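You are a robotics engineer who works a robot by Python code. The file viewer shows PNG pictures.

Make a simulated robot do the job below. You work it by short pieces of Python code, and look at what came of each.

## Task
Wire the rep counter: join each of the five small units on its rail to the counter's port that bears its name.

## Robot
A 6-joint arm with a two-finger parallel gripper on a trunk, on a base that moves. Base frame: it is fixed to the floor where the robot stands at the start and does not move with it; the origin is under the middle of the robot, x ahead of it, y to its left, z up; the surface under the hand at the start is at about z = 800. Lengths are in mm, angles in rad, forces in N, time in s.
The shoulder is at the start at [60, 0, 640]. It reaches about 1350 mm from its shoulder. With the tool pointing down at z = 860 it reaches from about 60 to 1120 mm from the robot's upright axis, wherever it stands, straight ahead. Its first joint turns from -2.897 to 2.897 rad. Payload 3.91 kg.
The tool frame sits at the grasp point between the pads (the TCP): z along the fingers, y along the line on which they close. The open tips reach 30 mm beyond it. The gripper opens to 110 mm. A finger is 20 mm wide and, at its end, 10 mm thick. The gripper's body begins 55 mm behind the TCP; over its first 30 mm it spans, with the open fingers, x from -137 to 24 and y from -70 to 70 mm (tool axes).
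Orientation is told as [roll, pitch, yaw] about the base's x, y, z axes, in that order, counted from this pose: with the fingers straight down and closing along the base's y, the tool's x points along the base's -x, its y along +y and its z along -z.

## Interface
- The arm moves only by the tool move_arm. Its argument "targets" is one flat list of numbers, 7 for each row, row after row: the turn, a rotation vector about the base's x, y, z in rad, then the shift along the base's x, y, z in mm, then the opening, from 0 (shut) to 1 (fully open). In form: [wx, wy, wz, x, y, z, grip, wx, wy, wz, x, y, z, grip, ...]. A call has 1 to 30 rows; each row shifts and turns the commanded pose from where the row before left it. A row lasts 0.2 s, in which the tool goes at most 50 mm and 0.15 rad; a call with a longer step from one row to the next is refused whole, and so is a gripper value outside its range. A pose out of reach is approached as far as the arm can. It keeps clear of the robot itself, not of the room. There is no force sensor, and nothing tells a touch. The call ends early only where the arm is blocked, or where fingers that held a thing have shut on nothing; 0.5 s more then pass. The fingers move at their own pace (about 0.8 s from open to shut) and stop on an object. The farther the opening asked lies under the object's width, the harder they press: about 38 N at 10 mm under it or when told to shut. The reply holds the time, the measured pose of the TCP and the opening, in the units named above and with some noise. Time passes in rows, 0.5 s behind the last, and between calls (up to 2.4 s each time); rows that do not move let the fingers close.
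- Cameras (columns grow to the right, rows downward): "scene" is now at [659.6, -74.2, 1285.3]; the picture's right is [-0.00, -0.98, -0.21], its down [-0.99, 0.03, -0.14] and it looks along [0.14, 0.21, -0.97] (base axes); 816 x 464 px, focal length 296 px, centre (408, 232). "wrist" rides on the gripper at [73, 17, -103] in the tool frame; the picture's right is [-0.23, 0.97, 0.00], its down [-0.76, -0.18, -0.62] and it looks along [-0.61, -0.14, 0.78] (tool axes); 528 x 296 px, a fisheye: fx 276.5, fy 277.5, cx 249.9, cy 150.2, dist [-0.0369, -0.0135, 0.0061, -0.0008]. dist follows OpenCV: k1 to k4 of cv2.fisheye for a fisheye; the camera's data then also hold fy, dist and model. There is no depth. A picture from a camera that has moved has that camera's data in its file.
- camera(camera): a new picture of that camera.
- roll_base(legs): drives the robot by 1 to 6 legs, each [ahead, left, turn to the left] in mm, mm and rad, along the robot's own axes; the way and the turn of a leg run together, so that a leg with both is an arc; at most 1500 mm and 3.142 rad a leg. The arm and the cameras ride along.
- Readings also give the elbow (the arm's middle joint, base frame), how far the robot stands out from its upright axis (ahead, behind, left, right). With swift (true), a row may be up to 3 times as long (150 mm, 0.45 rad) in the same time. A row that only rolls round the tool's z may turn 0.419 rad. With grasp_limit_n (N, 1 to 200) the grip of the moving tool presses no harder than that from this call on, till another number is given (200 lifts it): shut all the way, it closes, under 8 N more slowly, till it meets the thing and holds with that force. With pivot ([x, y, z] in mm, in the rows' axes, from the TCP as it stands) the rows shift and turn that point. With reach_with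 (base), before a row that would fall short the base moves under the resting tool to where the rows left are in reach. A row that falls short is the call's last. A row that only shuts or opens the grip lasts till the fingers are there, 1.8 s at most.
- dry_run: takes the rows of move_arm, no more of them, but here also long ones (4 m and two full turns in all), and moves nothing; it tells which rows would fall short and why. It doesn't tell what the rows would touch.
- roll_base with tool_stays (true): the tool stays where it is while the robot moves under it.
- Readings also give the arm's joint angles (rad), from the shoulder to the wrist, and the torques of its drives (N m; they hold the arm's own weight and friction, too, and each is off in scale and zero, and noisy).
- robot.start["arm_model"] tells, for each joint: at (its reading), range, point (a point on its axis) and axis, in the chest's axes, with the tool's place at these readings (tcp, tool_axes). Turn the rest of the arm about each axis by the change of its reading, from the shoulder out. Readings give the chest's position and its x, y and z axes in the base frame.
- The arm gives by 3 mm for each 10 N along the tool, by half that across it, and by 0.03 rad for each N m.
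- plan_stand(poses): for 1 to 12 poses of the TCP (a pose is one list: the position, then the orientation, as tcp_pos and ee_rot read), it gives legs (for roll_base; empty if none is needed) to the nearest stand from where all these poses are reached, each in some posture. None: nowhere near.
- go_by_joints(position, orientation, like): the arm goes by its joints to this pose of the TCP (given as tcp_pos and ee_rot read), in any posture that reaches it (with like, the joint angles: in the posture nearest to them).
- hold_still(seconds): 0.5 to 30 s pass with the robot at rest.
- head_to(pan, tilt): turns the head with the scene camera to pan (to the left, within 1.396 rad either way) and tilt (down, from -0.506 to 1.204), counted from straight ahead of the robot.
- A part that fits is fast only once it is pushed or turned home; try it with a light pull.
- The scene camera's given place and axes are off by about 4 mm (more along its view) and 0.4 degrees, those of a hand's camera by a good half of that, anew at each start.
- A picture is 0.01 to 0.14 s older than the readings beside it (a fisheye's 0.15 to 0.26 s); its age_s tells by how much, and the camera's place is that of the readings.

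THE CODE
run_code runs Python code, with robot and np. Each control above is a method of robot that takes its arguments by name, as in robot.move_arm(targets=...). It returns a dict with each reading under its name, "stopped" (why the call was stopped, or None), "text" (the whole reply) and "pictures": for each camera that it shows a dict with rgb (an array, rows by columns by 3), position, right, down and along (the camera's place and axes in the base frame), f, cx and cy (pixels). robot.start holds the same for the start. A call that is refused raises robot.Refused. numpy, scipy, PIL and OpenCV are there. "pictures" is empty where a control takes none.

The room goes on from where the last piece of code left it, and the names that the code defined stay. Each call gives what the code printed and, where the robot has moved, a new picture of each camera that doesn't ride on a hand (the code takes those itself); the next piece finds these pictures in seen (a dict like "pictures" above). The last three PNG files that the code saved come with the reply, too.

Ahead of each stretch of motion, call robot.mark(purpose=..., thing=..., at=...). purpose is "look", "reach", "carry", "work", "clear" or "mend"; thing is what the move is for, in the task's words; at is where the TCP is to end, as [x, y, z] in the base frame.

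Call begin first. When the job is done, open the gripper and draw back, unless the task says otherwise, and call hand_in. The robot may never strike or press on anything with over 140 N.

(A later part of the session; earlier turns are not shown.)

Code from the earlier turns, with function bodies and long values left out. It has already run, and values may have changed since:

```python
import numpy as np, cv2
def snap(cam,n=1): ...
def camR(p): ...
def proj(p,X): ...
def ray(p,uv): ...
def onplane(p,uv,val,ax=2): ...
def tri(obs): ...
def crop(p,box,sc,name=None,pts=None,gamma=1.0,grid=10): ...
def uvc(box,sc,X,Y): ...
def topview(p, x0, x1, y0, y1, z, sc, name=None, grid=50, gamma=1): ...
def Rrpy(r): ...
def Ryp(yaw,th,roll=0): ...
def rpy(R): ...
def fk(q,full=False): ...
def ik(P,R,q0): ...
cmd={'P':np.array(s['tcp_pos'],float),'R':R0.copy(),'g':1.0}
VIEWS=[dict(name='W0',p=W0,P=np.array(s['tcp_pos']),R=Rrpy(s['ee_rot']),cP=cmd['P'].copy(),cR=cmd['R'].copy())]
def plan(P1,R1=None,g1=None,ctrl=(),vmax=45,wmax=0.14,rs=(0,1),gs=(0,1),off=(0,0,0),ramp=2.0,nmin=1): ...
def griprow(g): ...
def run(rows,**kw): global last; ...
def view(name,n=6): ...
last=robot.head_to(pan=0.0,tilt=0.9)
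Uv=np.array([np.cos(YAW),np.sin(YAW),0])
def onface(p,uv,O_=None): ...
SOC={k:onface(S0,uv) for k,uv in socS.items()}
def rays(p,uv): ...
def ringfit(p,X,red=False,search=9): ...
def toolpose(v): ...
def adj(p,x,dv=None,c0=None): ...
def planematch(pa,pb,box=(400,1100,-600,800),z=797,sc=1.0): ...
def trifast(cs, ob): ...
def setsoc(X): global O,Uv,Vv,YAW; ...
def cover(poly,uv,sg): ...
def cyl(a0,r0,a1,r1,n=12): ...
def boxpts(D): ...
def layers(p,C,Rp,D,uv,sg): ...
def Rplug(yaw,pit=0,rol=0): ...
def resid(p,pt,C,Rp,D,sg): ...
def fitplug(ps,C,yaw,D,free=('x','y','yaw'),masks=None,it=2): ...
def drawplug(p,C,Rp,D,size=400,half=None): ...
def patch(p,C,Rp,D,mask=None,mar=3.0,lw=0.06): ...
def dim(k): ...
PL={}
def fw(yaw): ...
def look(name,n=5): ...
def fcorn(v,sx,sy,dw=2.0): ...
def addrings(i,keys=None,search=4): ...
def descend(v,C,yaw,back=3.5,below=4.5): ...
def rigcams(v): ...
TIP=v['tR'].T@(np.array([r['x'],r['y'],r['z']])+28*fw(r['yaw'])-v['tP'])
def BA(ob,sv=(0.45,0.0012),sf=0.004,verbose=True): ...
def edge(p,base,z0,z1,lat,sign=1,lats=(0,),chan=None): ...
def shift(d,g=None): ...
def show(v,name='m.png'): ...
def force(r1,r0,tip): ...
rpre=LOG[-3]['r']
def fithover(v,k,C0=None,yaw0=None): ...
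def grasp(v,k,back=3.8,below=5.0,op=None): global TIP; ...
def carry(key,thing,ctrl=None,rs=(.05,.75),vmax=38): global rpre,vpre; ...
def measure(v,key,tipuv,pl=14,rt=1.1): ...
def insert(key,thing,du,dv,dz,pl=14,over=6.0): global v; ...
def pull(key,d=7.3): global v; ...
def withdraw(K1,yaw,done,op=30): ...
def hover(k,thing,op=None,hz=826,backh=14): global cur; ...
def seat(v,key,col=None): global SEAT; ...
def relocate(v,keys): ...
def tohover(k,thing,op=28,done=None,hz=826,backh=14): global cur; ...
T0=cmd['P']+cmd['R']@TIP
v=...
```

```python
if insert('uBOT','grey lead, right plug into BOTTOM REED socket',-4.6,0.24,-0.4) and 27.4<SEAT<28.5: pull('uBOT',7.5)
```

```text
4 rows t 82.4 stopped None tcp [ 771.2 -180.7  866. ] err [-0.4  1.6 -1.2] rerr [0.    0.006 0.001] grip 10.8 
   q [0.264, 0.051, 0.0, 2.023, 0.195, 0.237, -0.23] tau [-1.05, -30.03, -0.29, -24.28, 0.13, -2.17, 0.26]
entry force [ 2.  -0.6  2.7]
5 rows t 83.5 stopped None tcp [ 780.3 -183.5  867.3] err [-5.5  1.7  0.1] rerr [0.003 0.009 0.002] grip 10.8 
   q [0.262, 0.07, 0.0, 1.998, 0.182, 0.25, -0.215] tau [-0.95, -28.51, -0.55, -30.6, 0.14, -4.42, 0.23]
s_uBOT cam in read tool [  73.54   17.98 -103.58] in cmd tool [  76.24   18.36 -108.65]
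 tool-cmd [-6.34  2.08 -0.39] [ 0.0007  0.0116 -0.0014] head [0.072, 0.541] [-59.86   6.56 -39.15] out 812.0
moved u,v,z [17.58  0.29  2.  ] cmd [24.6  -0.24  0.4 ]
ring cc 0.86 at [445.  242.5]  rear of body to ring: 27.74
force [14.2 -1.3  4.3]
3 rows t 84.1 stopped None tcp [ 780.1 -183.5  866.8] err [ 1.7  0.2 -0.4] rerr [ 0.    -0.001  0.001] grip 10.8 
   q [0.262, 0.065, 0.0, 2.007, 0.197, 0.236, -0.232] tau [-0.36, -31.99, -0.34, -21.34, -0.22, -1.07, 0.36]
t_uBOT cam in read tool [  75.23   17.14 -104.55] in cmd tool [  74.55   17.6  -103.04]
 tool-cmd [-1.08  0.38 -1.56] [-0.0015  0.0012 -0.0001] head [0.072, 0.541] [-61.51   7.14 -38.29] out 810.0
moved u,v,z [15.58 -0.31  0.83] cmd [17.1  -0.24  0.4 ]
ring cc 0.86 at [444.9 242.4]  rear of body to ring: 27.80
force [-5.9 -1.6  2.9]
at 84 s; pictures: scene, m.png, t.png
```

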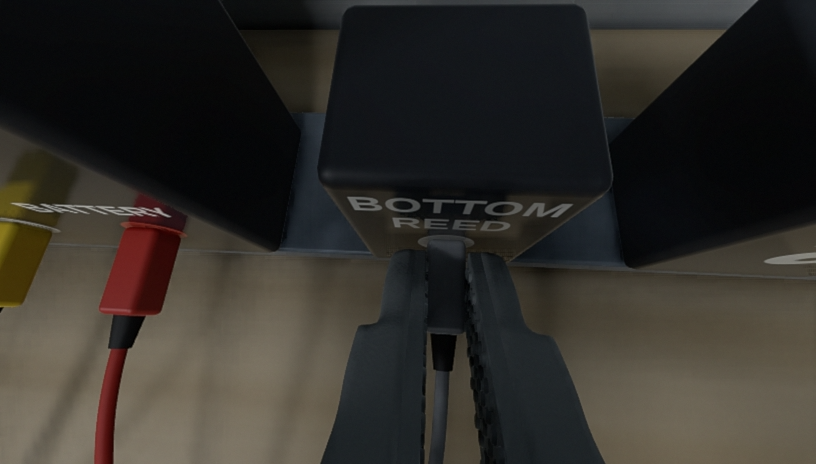

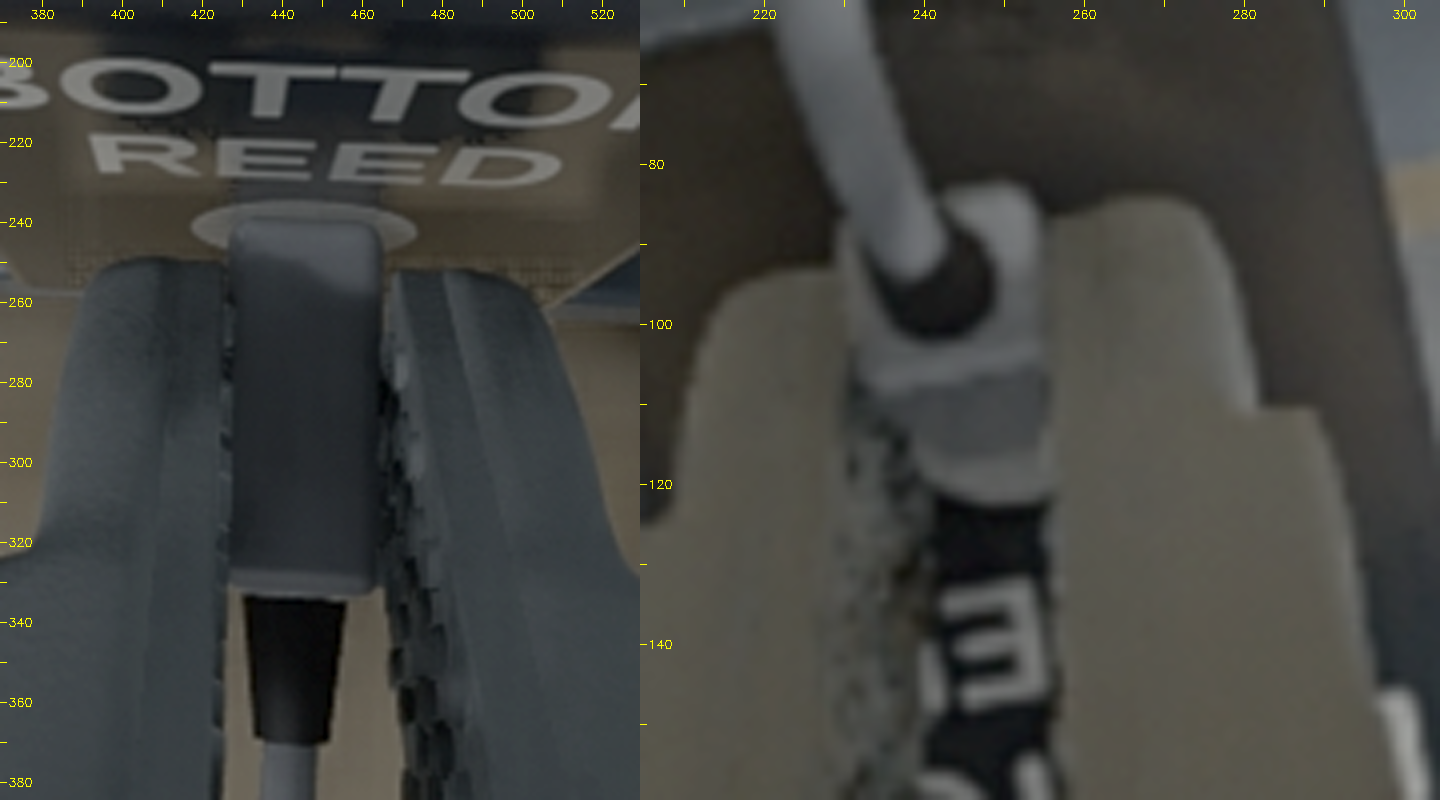

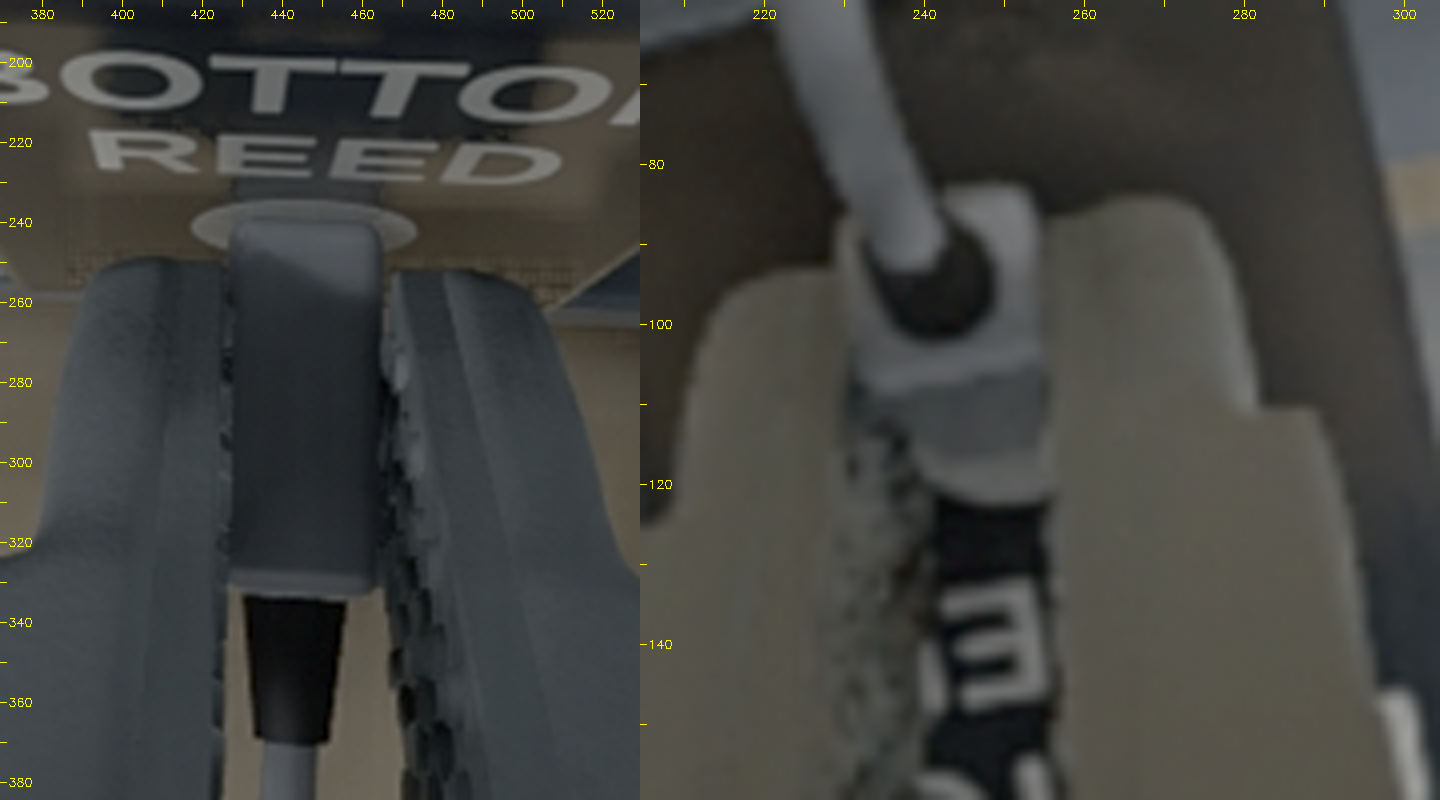

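```python
v=withdraw((670,170,915),0.75,'grey lead, right plug',op=26)
crop(v['cp'],(0,0,528,296),2,'a.png',grid=20)
```

```text
12 rows t 87.4 stopped None tcp [659.  162.3 942.3] err [ 0.5  3.  -0.1] rerr [ 0.001  0.002 -0.004] grip 25.6 
   q [-0.119, -0.147, 0.0, 2.08, 0.815, 0.644, -1.155] tau [-0.62, -17.76, -0.39, -23.01, 0.52, -0.61, 0.27]
mid cam in read tool [  73.4    17.35 -103.87] in cmd tool [  71.65   19.68 -102.05]
 tool-cmd [ 0.02  1.97 -0.63] [-0.0016  0.005  -0.0071] head [0.072, 0.541] [-59.79   6.3  -40.31] out 698.0
at 87 s; pictures: scene, top.png, a.png
```

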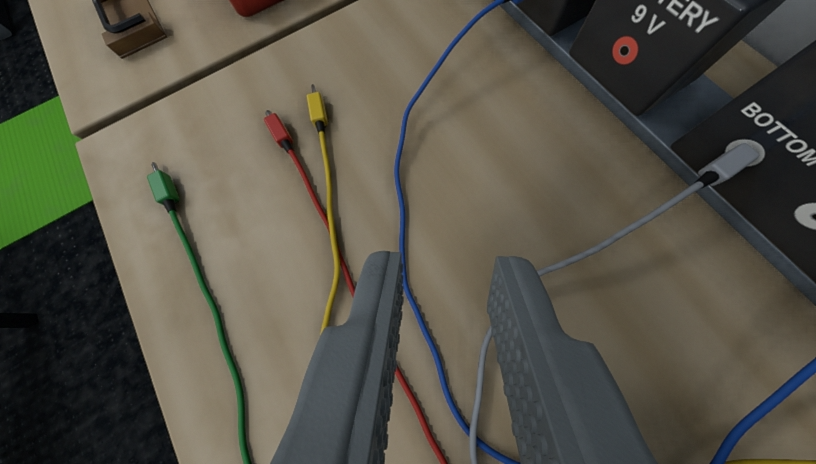

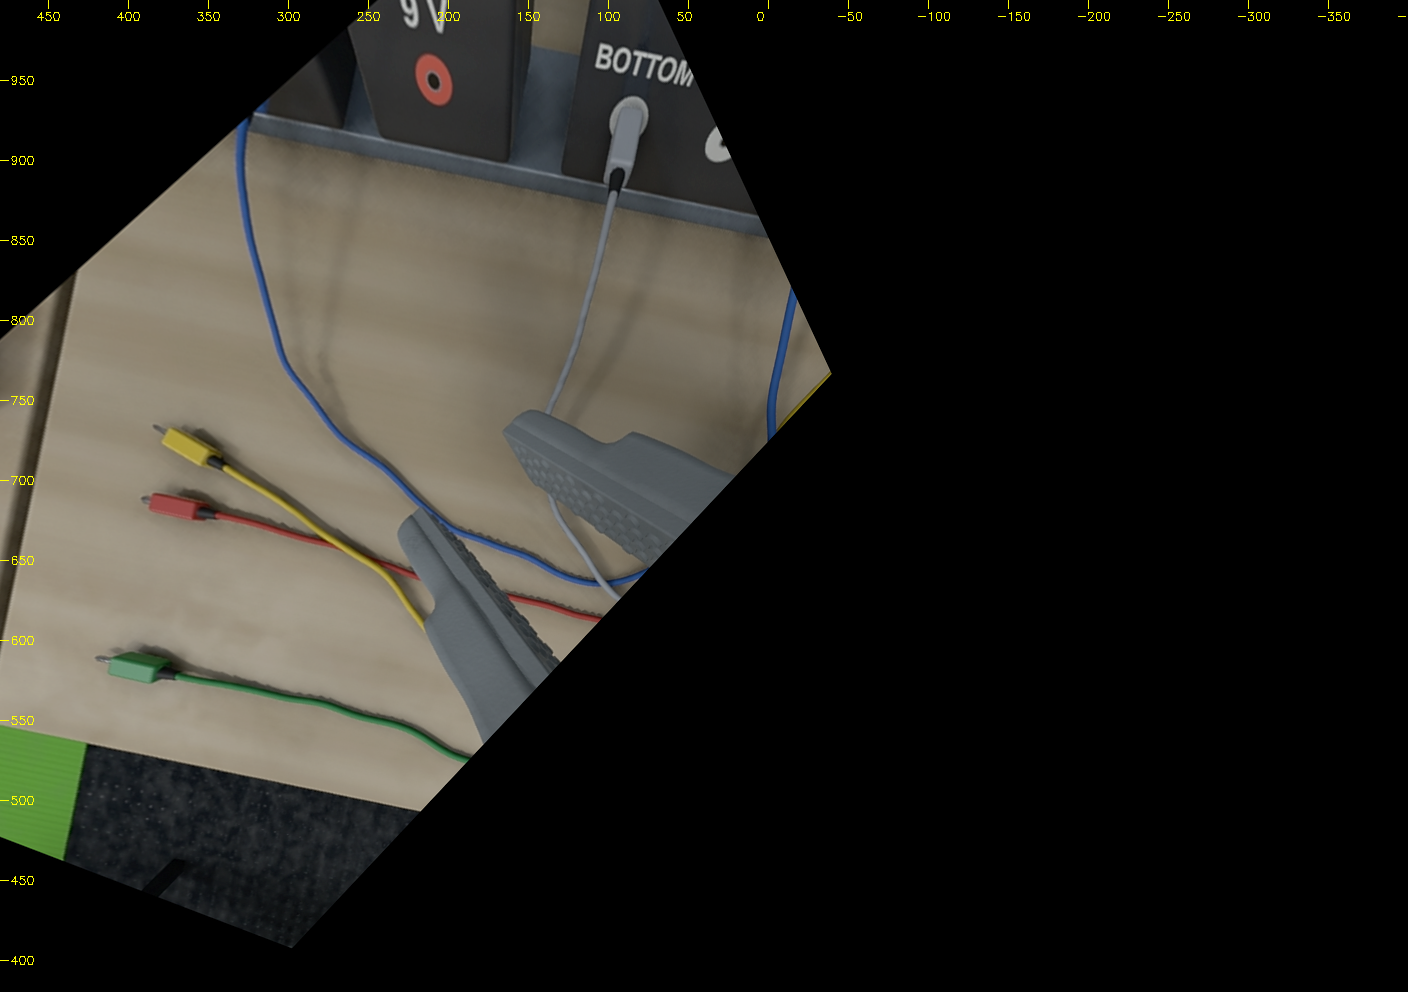

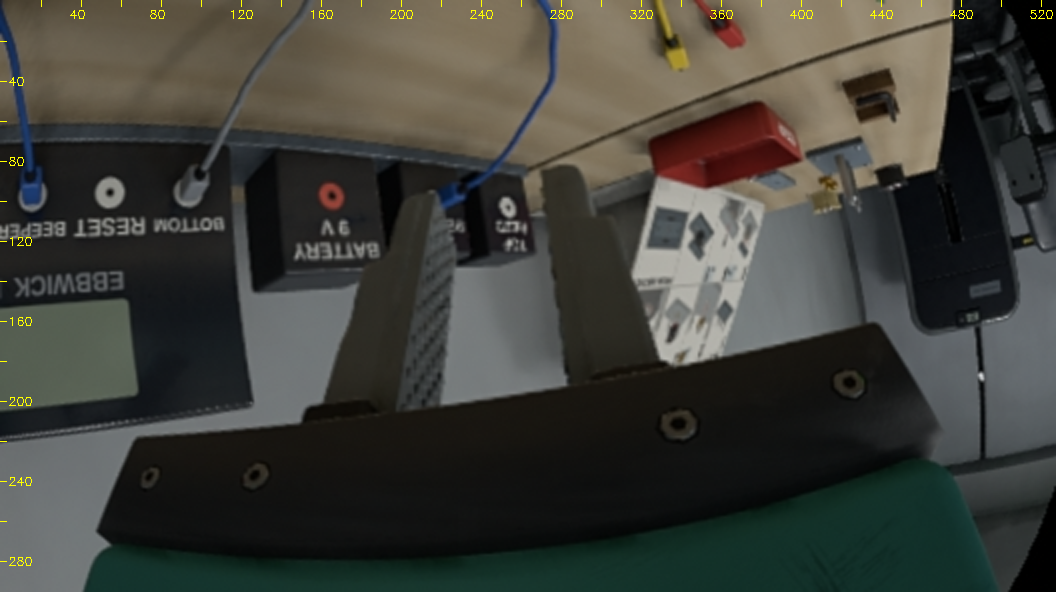

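```python
PL['yelL']=(np.array([722,360,804.]),1.08); relocate(v,['yelL','redL','greenL'])
EM=np.array([-0.6,1.0,0.0])
v=hover('yelL','yellow lead, left plug'); fithover(v,'yelL')
```

```text
yelL [722. 360. 804.] 1.08 [719.271, 358.181, 804.3, 1.034, 2.68]
redL [682.8 365.5 804.3] 1.37 [682.913, 366.013, 804.3, 1.365, 2.508]
greenL [583.7 390.1 804.3] 1.34 [583.658, 390.513, 804.3, 1.34, 2.495]
7 rows t 89.7 stopped None tcp [703.8 334.1 854.7] err [-0.3  1.5  1.3] rerr [-0.007  0.002 -0.004] grip 25.6 
   q [-0.347, 0.091, 0.0, 1.998, 1.004, 0.586, -1.419] tau [-0.39, -32.46, -0.48, -21.07, 0.46, -0.17, 0.24]
h_yelL cam in read tool [  73.53   16.72 -102.57] in cmd tool [  71.05   18.29 -103.04]
 tool-cmd [0.5  0.89 0.48] [-0.0061  0.0004 -0.0065] head [0.072, 0.541] [-60.27   7.32 -39.23] out 743.0
yelL was [719.3 358.2 804.3] 1.034 now [719.52 357.66 804.78] 1.045 rms 3.12
at 90 s; pictures: scene, m.png
```

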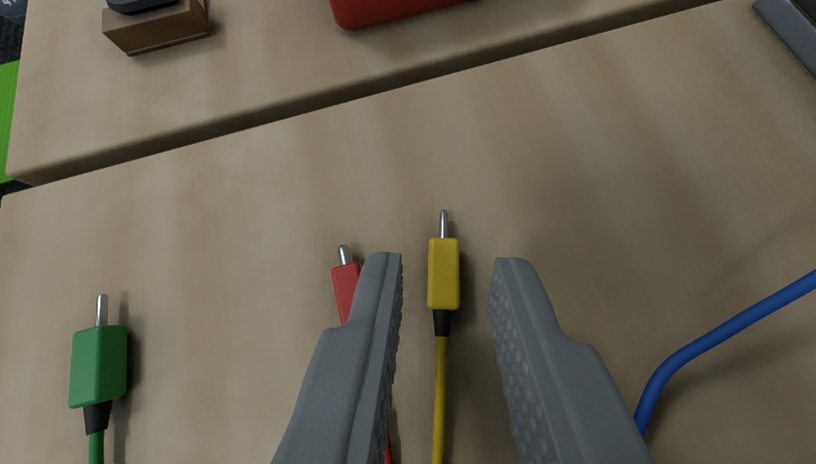

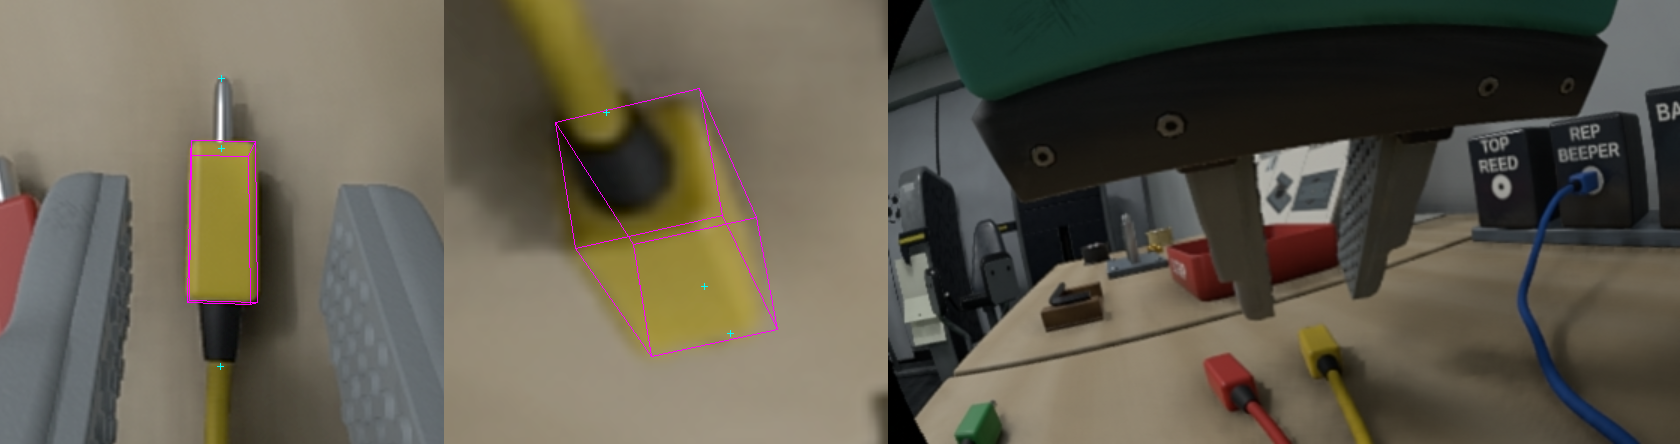

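```python
PL['yelL']=(PL['yelL'][0]+[0,0,-0.3],PL['yelL'][1])
grasp(v,'yelL',back=3.6,op=22/110)
T0=cmd['P']+cmd['R']@TIP
EM=np.array([-0.7,0.9,0.0])
v=carry('uTOP','yellow lead, left plug to TOP REED socket',ctrl=[T0+[0,0,70],SOC['uTOP']-86*Uv+[0,0,8]],rs=(.07,.85),vmax=26)
```

```text
K cmd [717.76 353.6  799.1 ]
6 rows t 91.5 stopped None tcp [709.5 340.9 827.8] err [-0.4  0.9  1.3] rerr [-0.    -0.001 -0.006] grip 11.0 
   q [-0.349, 0.124, 0.0, 2.014, 1.08, 0.565, -1.51] tau [-1.82, -31.65, -0.28, -19.51, 0.22, 0.06, 0.33]
14 rows t 94.8 stopped None tcp [875.2 380.3 864.5] err [-1.2  2.2 -1.5] rerr [ 0.001 -0.001 -0.004] grip 11.0 
   q [-0.553, 0.367, 0.0, 1.602, -0.906, 0.709, 1.333] tau [-0.61, -48.22, -0.17, -22.57, -0.93, -0.44, 0.26]
p_uTOP cam in read tool [  72.37   16.18 -102.7 ] in cmd tool [  74.62   18.48 -102.76]
 tool-cmd [-0.89  0.65 -1.31] [-0.002  -0.0028 -0.0049] head [0.072, 0.541] [-60.65   6.89 -39.78] out 907.0
at 95 s; pictures: scene, m.png
```

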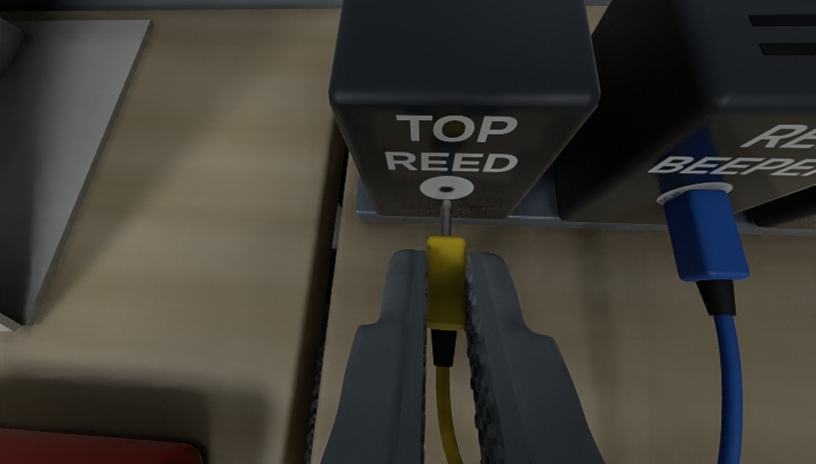

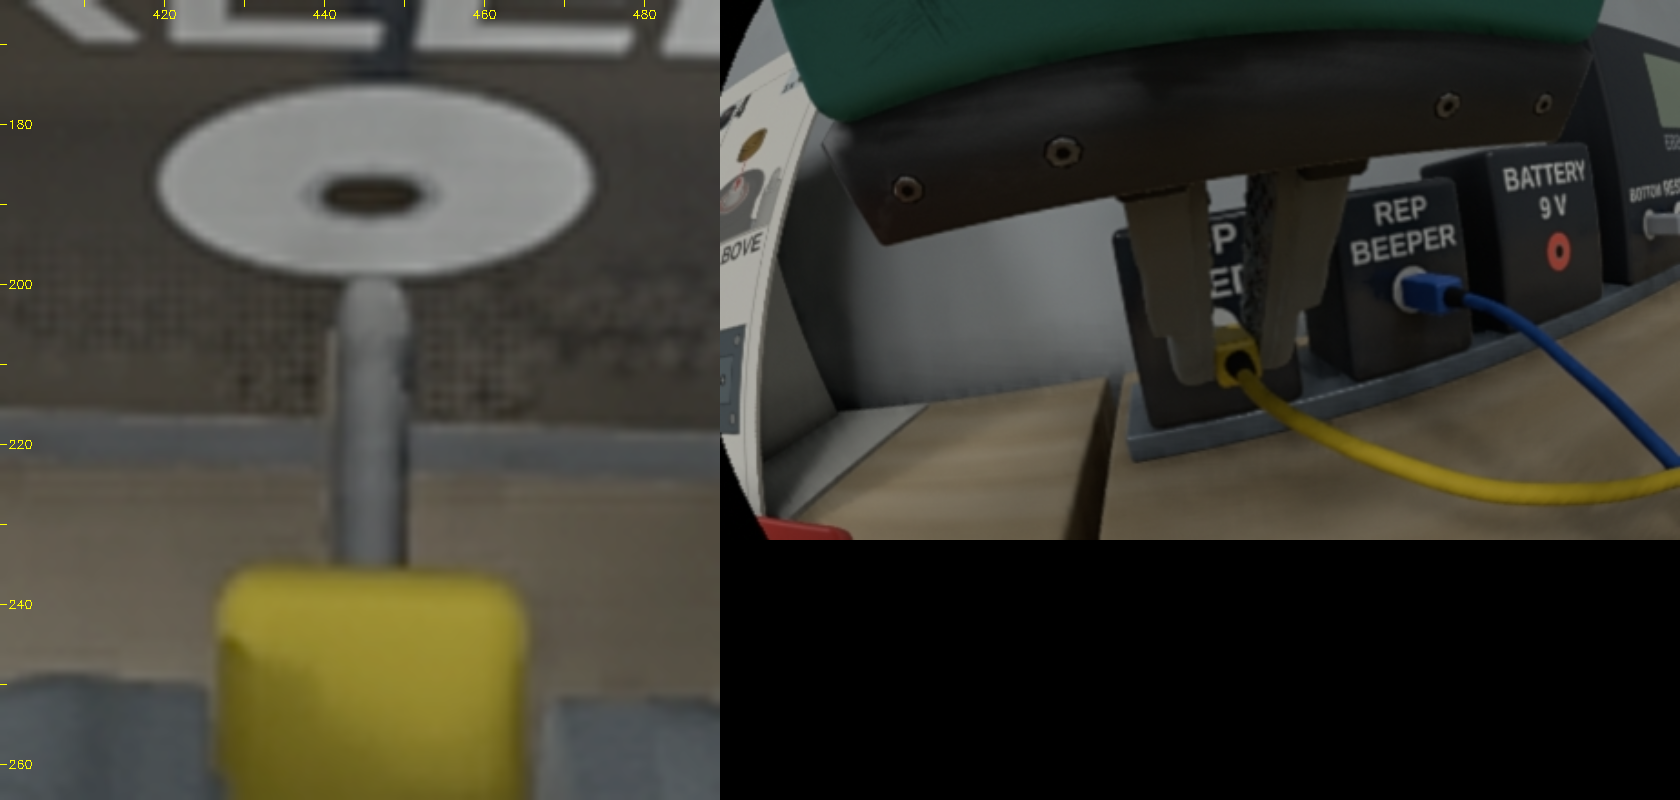

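```python
m=measure(v,'uTOP',(446.2,198.9))
addrings(len(VIEWS)-1,['uBAT'])
```

```text
ring [446.2 188.2] rel 0.11 shift [ 0.3  -0.25  0.  ] wrist lat -0.56 z3 -0.85 (84) front -0.34 (47) rear -0.64 (49) []
gap 4.37 lateral 0.01 dz -0.18 pitch 0.011
36 p uBAT [ 65.9  157.63] [-0.5 -0.6] 9.19 3.15 0.03 0.88
at 95 s; pictures: m.png
```

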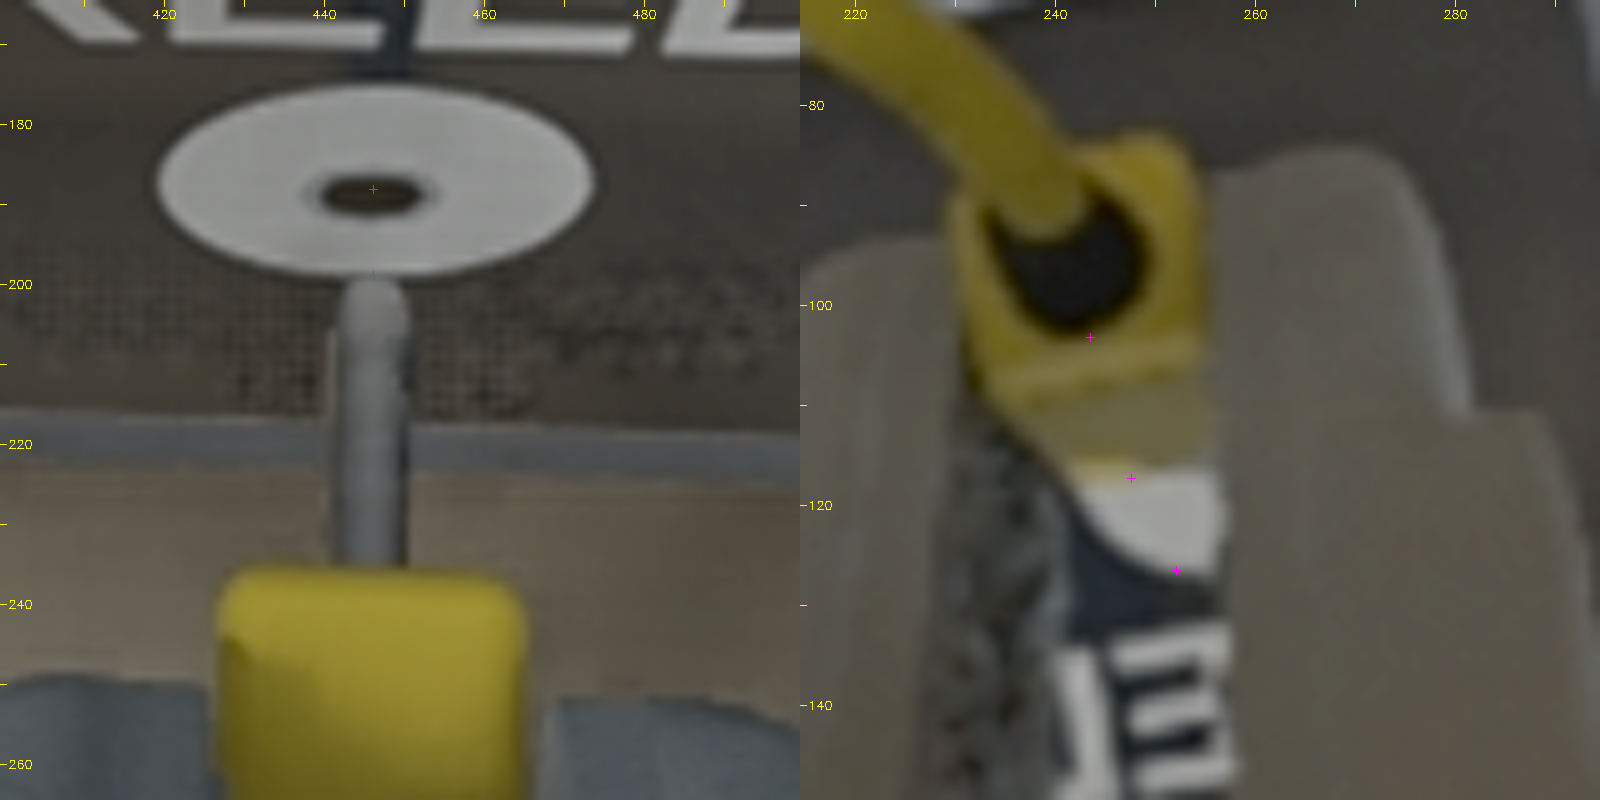

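```python
if insert('uTOP','yellow lead, left plug into TOP REED socket',-4.4,0.0,-0.2) and 27.4<SEAT<28.5: pull('uTOP',7.4)
```

```text
4 rows t 95.9 stopped None tcp [883.6 377.  867.2] err [-2.5  0.9  1. ] rerr [ 0.001 -0.001 -0.003] grip 11.0 
   q [-0.545, 0.377, 0.0, 1.587, -0.895, 0.705, 1.318] tau [1.65, -47.03, -0.11, -22.2, -1.07, -0.29, 0.31]
entry force [ 2.8 -0.9 -1.2]
5 rows t 96.9 stopped None tcp [893.6 375.5 867.4] err [-6.7  2.3  1.2] rerr [0.003 0.011 0.001] grip 11.0 
   q [-0.532, 0.391, 0.0, 1.562, -0.859, 0.709, 1.274] tau [9.17, -49.11, -0.17, -29.13, -3.04, -1.34, 0.31]
s_uTOP cam in read tool [  74.25   18.44 -101.77] in cmd tool [  76.84   19.23 -108.66]
 tool-cmd [-6.62  2.9  -0.99] [ 0.0002  0.0131 -0.0023] head [0.072, 0.541] [-61.09   5.84 -40.29] out 926.0
moved u,v,z [18.33  1.06  0.52] cmd [24.4  0.   0.2]
ring cc 0.80 at [445.5 239.2]  rear of body to ring: 28.08
force [17.1 -0.5  3.5]
3 rows t 97.6 stopped None tcp [893.4 375.4 867. ] err [0.4 0.7 0.8] rerr [0.002 0.003 0.001] grip 11.0 
   q [-0.536, 0.386, 0.0, 1.569, -0.878, 0.703, 1.292] tau [2.52, -50.43, -0.36, -23.05, -0.99, 0.23, 0.18]
t_uTOP cam in read tool [  73.38   17.59 -101.99] in cmd tool [  72.25   18.14 -102.67]
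 tool-cmd [ 0.69  0.38 -0.57] [ 0.0012  0.0042 -0.0018] head [0.072, 0.541] [-60.19   6.85 -40.19] out 924.0
moved u,v,z [18.6   0.06  0.94] cmd [17.   0.   0.2]
ring cc 0.79 at [445.6 239.2]  rear of body to ring: 28.14
force [ 0.  -3.1  1. ]
at 98 s; pictures: scene, m.png, t.png
```

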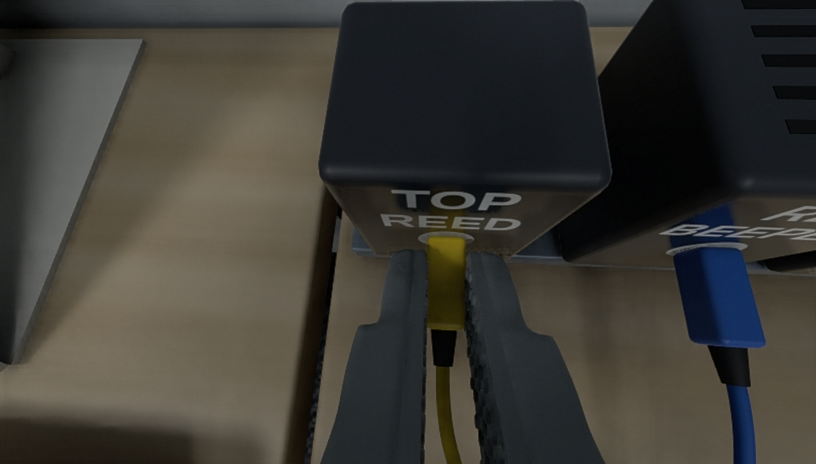

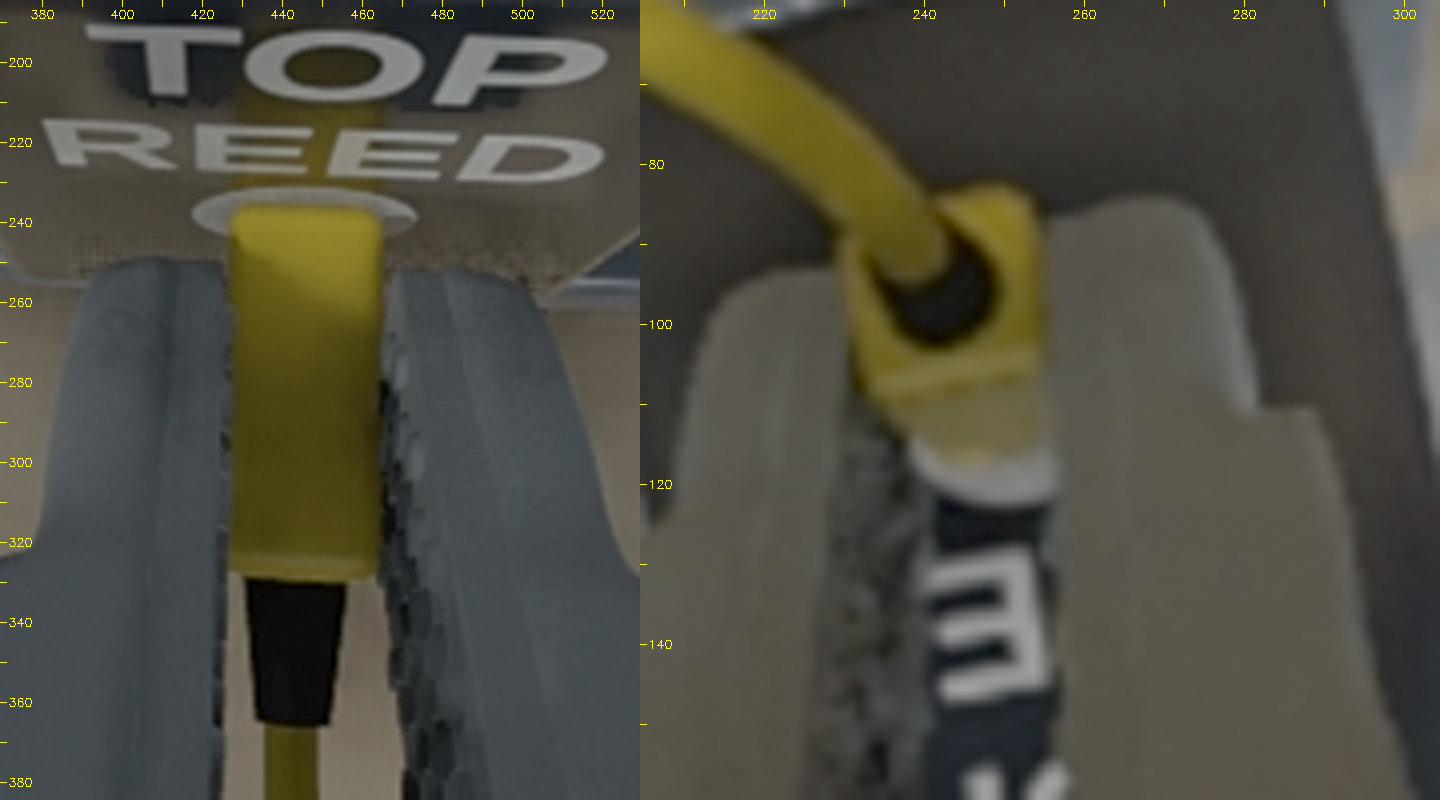

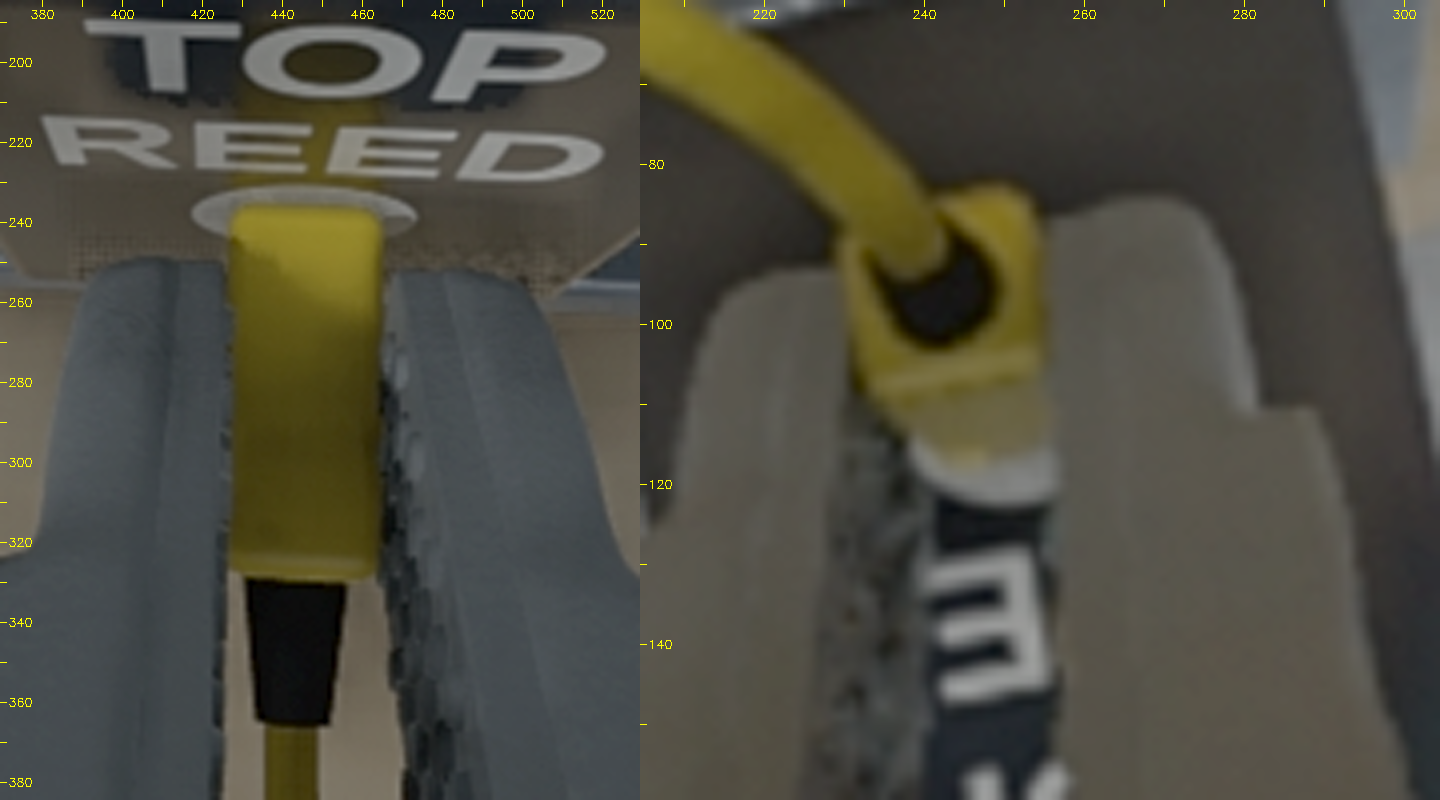

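```python
run(shift(-0.9*Uv)+shift(0*Uv)); v=look('t2'); seat(v,'uTOP'); print(force(last,rpre,TIP))
if SEAT<28.5:
    EM=np.array([-0.6,1.0,0.0])
    v=tohover('redL','red lead, left plug',done='yellow lead, left plug'); fithover(v,'redL')
```

```text
2 rows t 98.1 stopped None tcp [893.2 376.3 866.7] err [1.1 1.4 0.5] rerr [ 0.003 -0.001  0.004] grip 11.0 
   q [-0.536, 0.386, 0.0, 1.571, -0.885, 0.7, 1.297] tau [0.28, -51.5, -0.11, -21.01, -0.66, 0.56, 0.26]
t2 cam in read tool [  72.84   17.09 -102.39] in cmd tool [  72.     18.15 -102.24]
 tool-cmd [ 1.24  0.37 -0.34] [ 0.0007  0.0015 -0.0011] head [0.072, 0.541] [-59.97   6.56 -39.74] out 924.0
ring cc 0.79 at [445.3 239. ]  rear of body to ring: 28.18
[-4.6 -3.7  0.9]
1 rows t 98.7 stopped None tcp [890.7 375.8 866.2] err [-1.4  0.9  0. ] rerr [-0.    -0.    -0.007] grip 28.1 
   q [-0.538, 0.386, 0.0, 1.571, -0.887, 0.709, 1.306] tau [-1.17, -48.86, -0.38, -22.18, -0.84, -0.38, 0.26]
15 rows t 102.3 stopped None tcp [675.9 337.9 853.8] err [-0.9  1.   0.4] rerr [-0.001 -0.002 -0.003] grip 28.1 
   q [-0.312, 0.112, 0.0, 1.976, 1.016, 0.857, -1.676] tau [-1.15, -32.17, -0.24, -21.42, 0.66, 0.02, 0.23]
h_redL cam in read tool [  73.59   16.25 -103.  ] in cmd tool [  72.65   17.72 -102.72]
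 tool-cmd [ 0.45  0.17 -0.56] [-0.0032 -0.0026 -0.0054] head [0.072, 0.541] [-60.86   7.66 -40.09] out 726.0
redL was [682.9 366.  804.3] 1.365 now [683.46 365.87 803.27] 1.372 rms 3.31
at 102 s; pictures: scene, m.png
```

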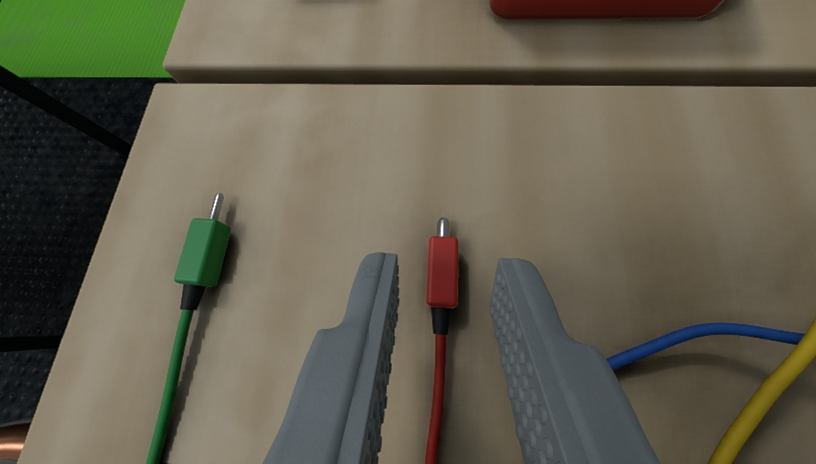

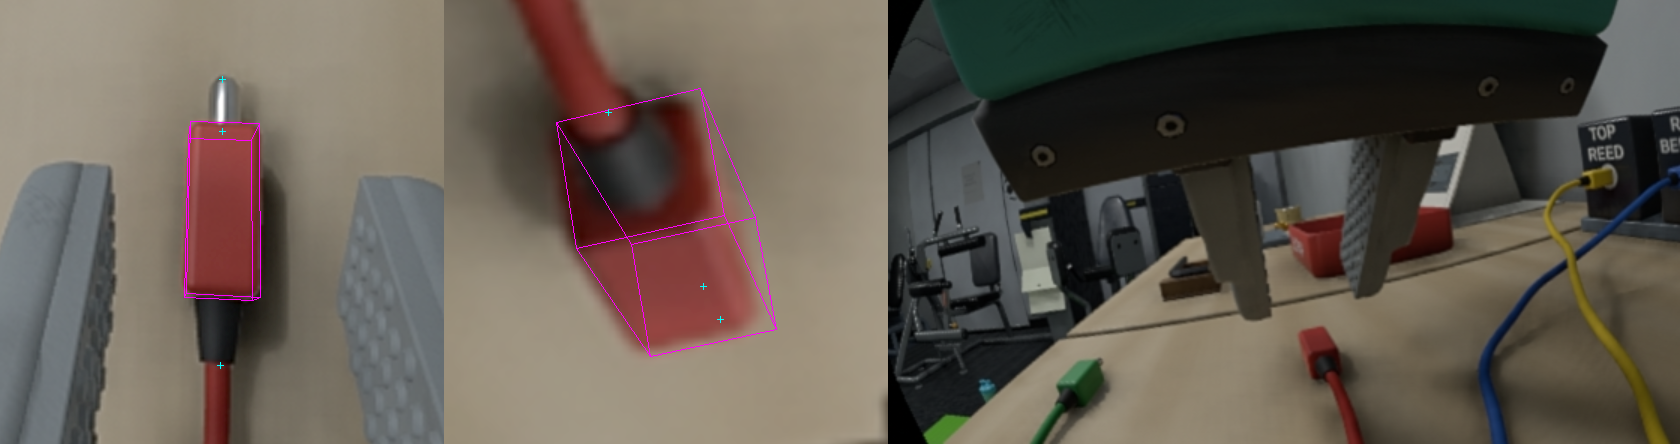

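```python
relocate(v,['greenL'])
PL['redL']=(PL['redL'][0]+[0,0,0.3],PL['redL'][1])
grasp(v,'redL',back=3.8,op=24/110)
T0=cmd['P']+cmd['R']@TIP
EM=np.array([-0.7,0.6,0.0])
v=carry('uBAT','red lead, left plug to BATTERY 9 V socket',ctrl=[T0+[0,0,115],SOC['uBAT']-80*Uv+[0,0,25]],rs=(.07,.8),vmax=34)
```

```text
greenL [583.7 390.5 804.3] 1.34 [583.933, 390.462, 804.3, 1.344, 2.718]
K cmd [682.78 361.56 799.02]
6 rows t 104.1 stopped None tcp [678.9 348.1 827.5] err [-0.8  2.   1.1] rerr [-0.002  0.001 -0.003] grip 11.0 
   q [-0.325, 0.143, 0.0, 1.988, 1.049, 0.833, -1.723] tau [-0.92, -32.67, -0.52, -20.44, 0.79, 0.04, 0.21]
17 rows t 107.9 stopped None tcp [844.3 211.1 866.8] err [-1.8  0.4  0.3] rerr [ 0.004 -0.001  0.003] grip 11.0 
   q [-0.363, 0.204, 0.0, 1.829, -0.899, 0.529, 1.227] tau [-0.5, -38.15, -0.33, -22.16, -0.67, -0.64, 0.25]
p_uBAT cam in read tool [  72.01   18.46 -101.89] in cmd tool [  72.99   18.03 -103.54]
 tool-cmd [-0.23  0.9   0.15] [ 0.0015 -0.0017  0.0014] head [0.072, 0.541] [-59.95   6.24 -39.93] out 876.0
at 108 s; pictures: scene, m.png
```

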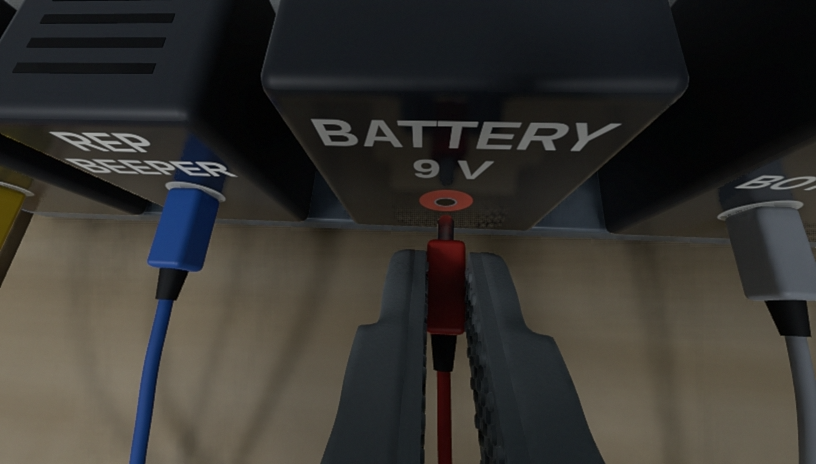

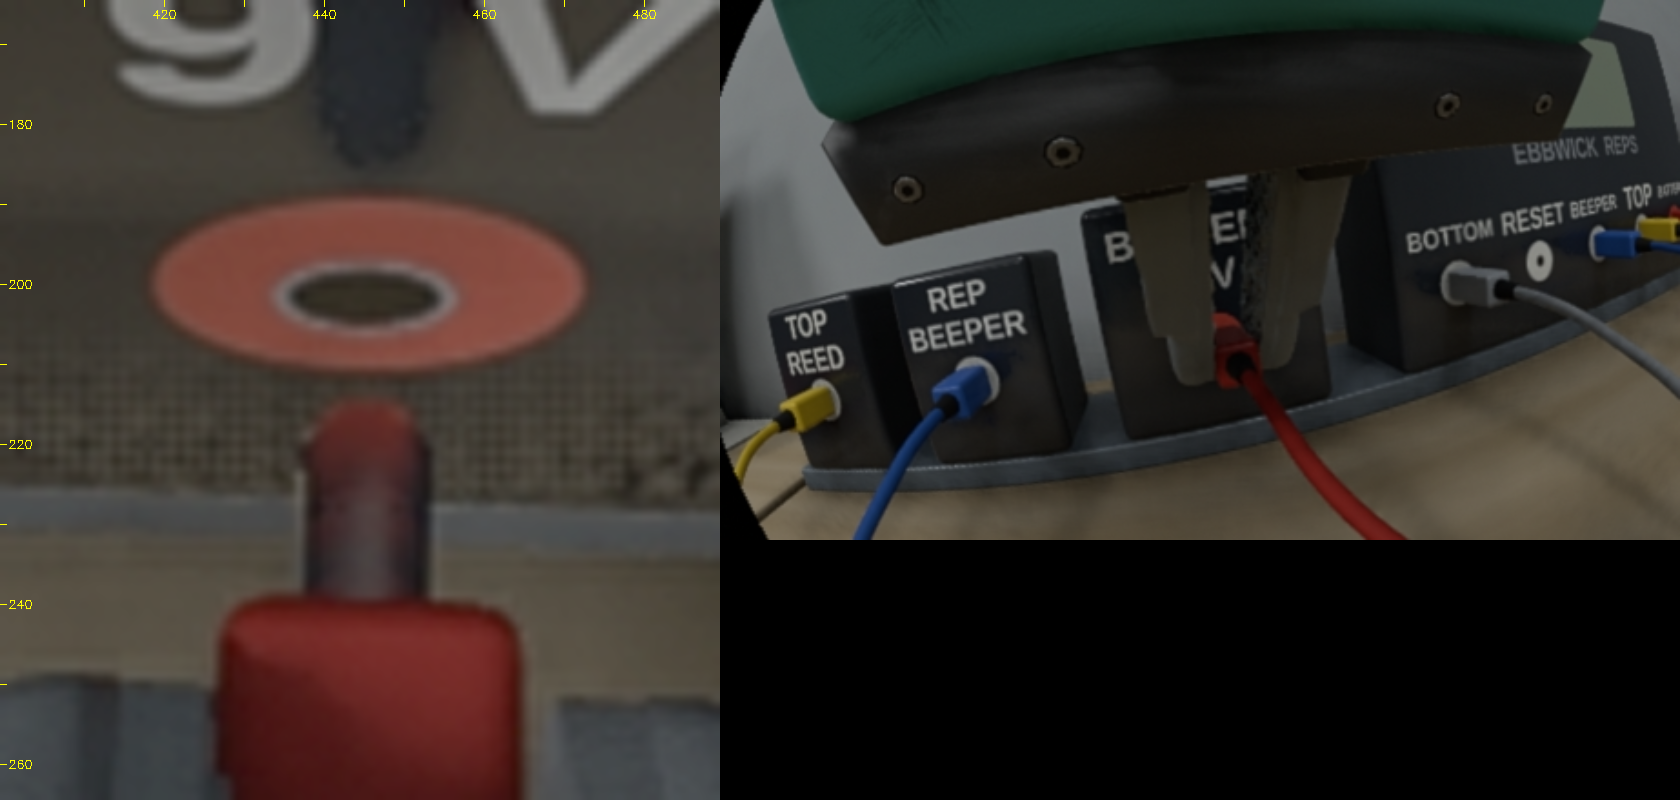

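```python
m=measure(v,'uBAT',(445.3,213.9),pl=9.7,rt=1.6)
addrings(len(VIEWS)-1,['RES'])
```

```text
ring [445.5 201.1] rel 0.1 shift [0.12 0.28 0.  ] wrist lat 0.34 z3 -0.70 (64) front 0.95 (39) rear 0.80 (22) []
gap 5.69 lateral 0.15 dz 1.00 pitch 0.006
41 p RES [ 76.45 152.42] [ 1.2 -0.4] 9.12 2.35 0.04 0.89
at 108 s; pictures: m.png
```

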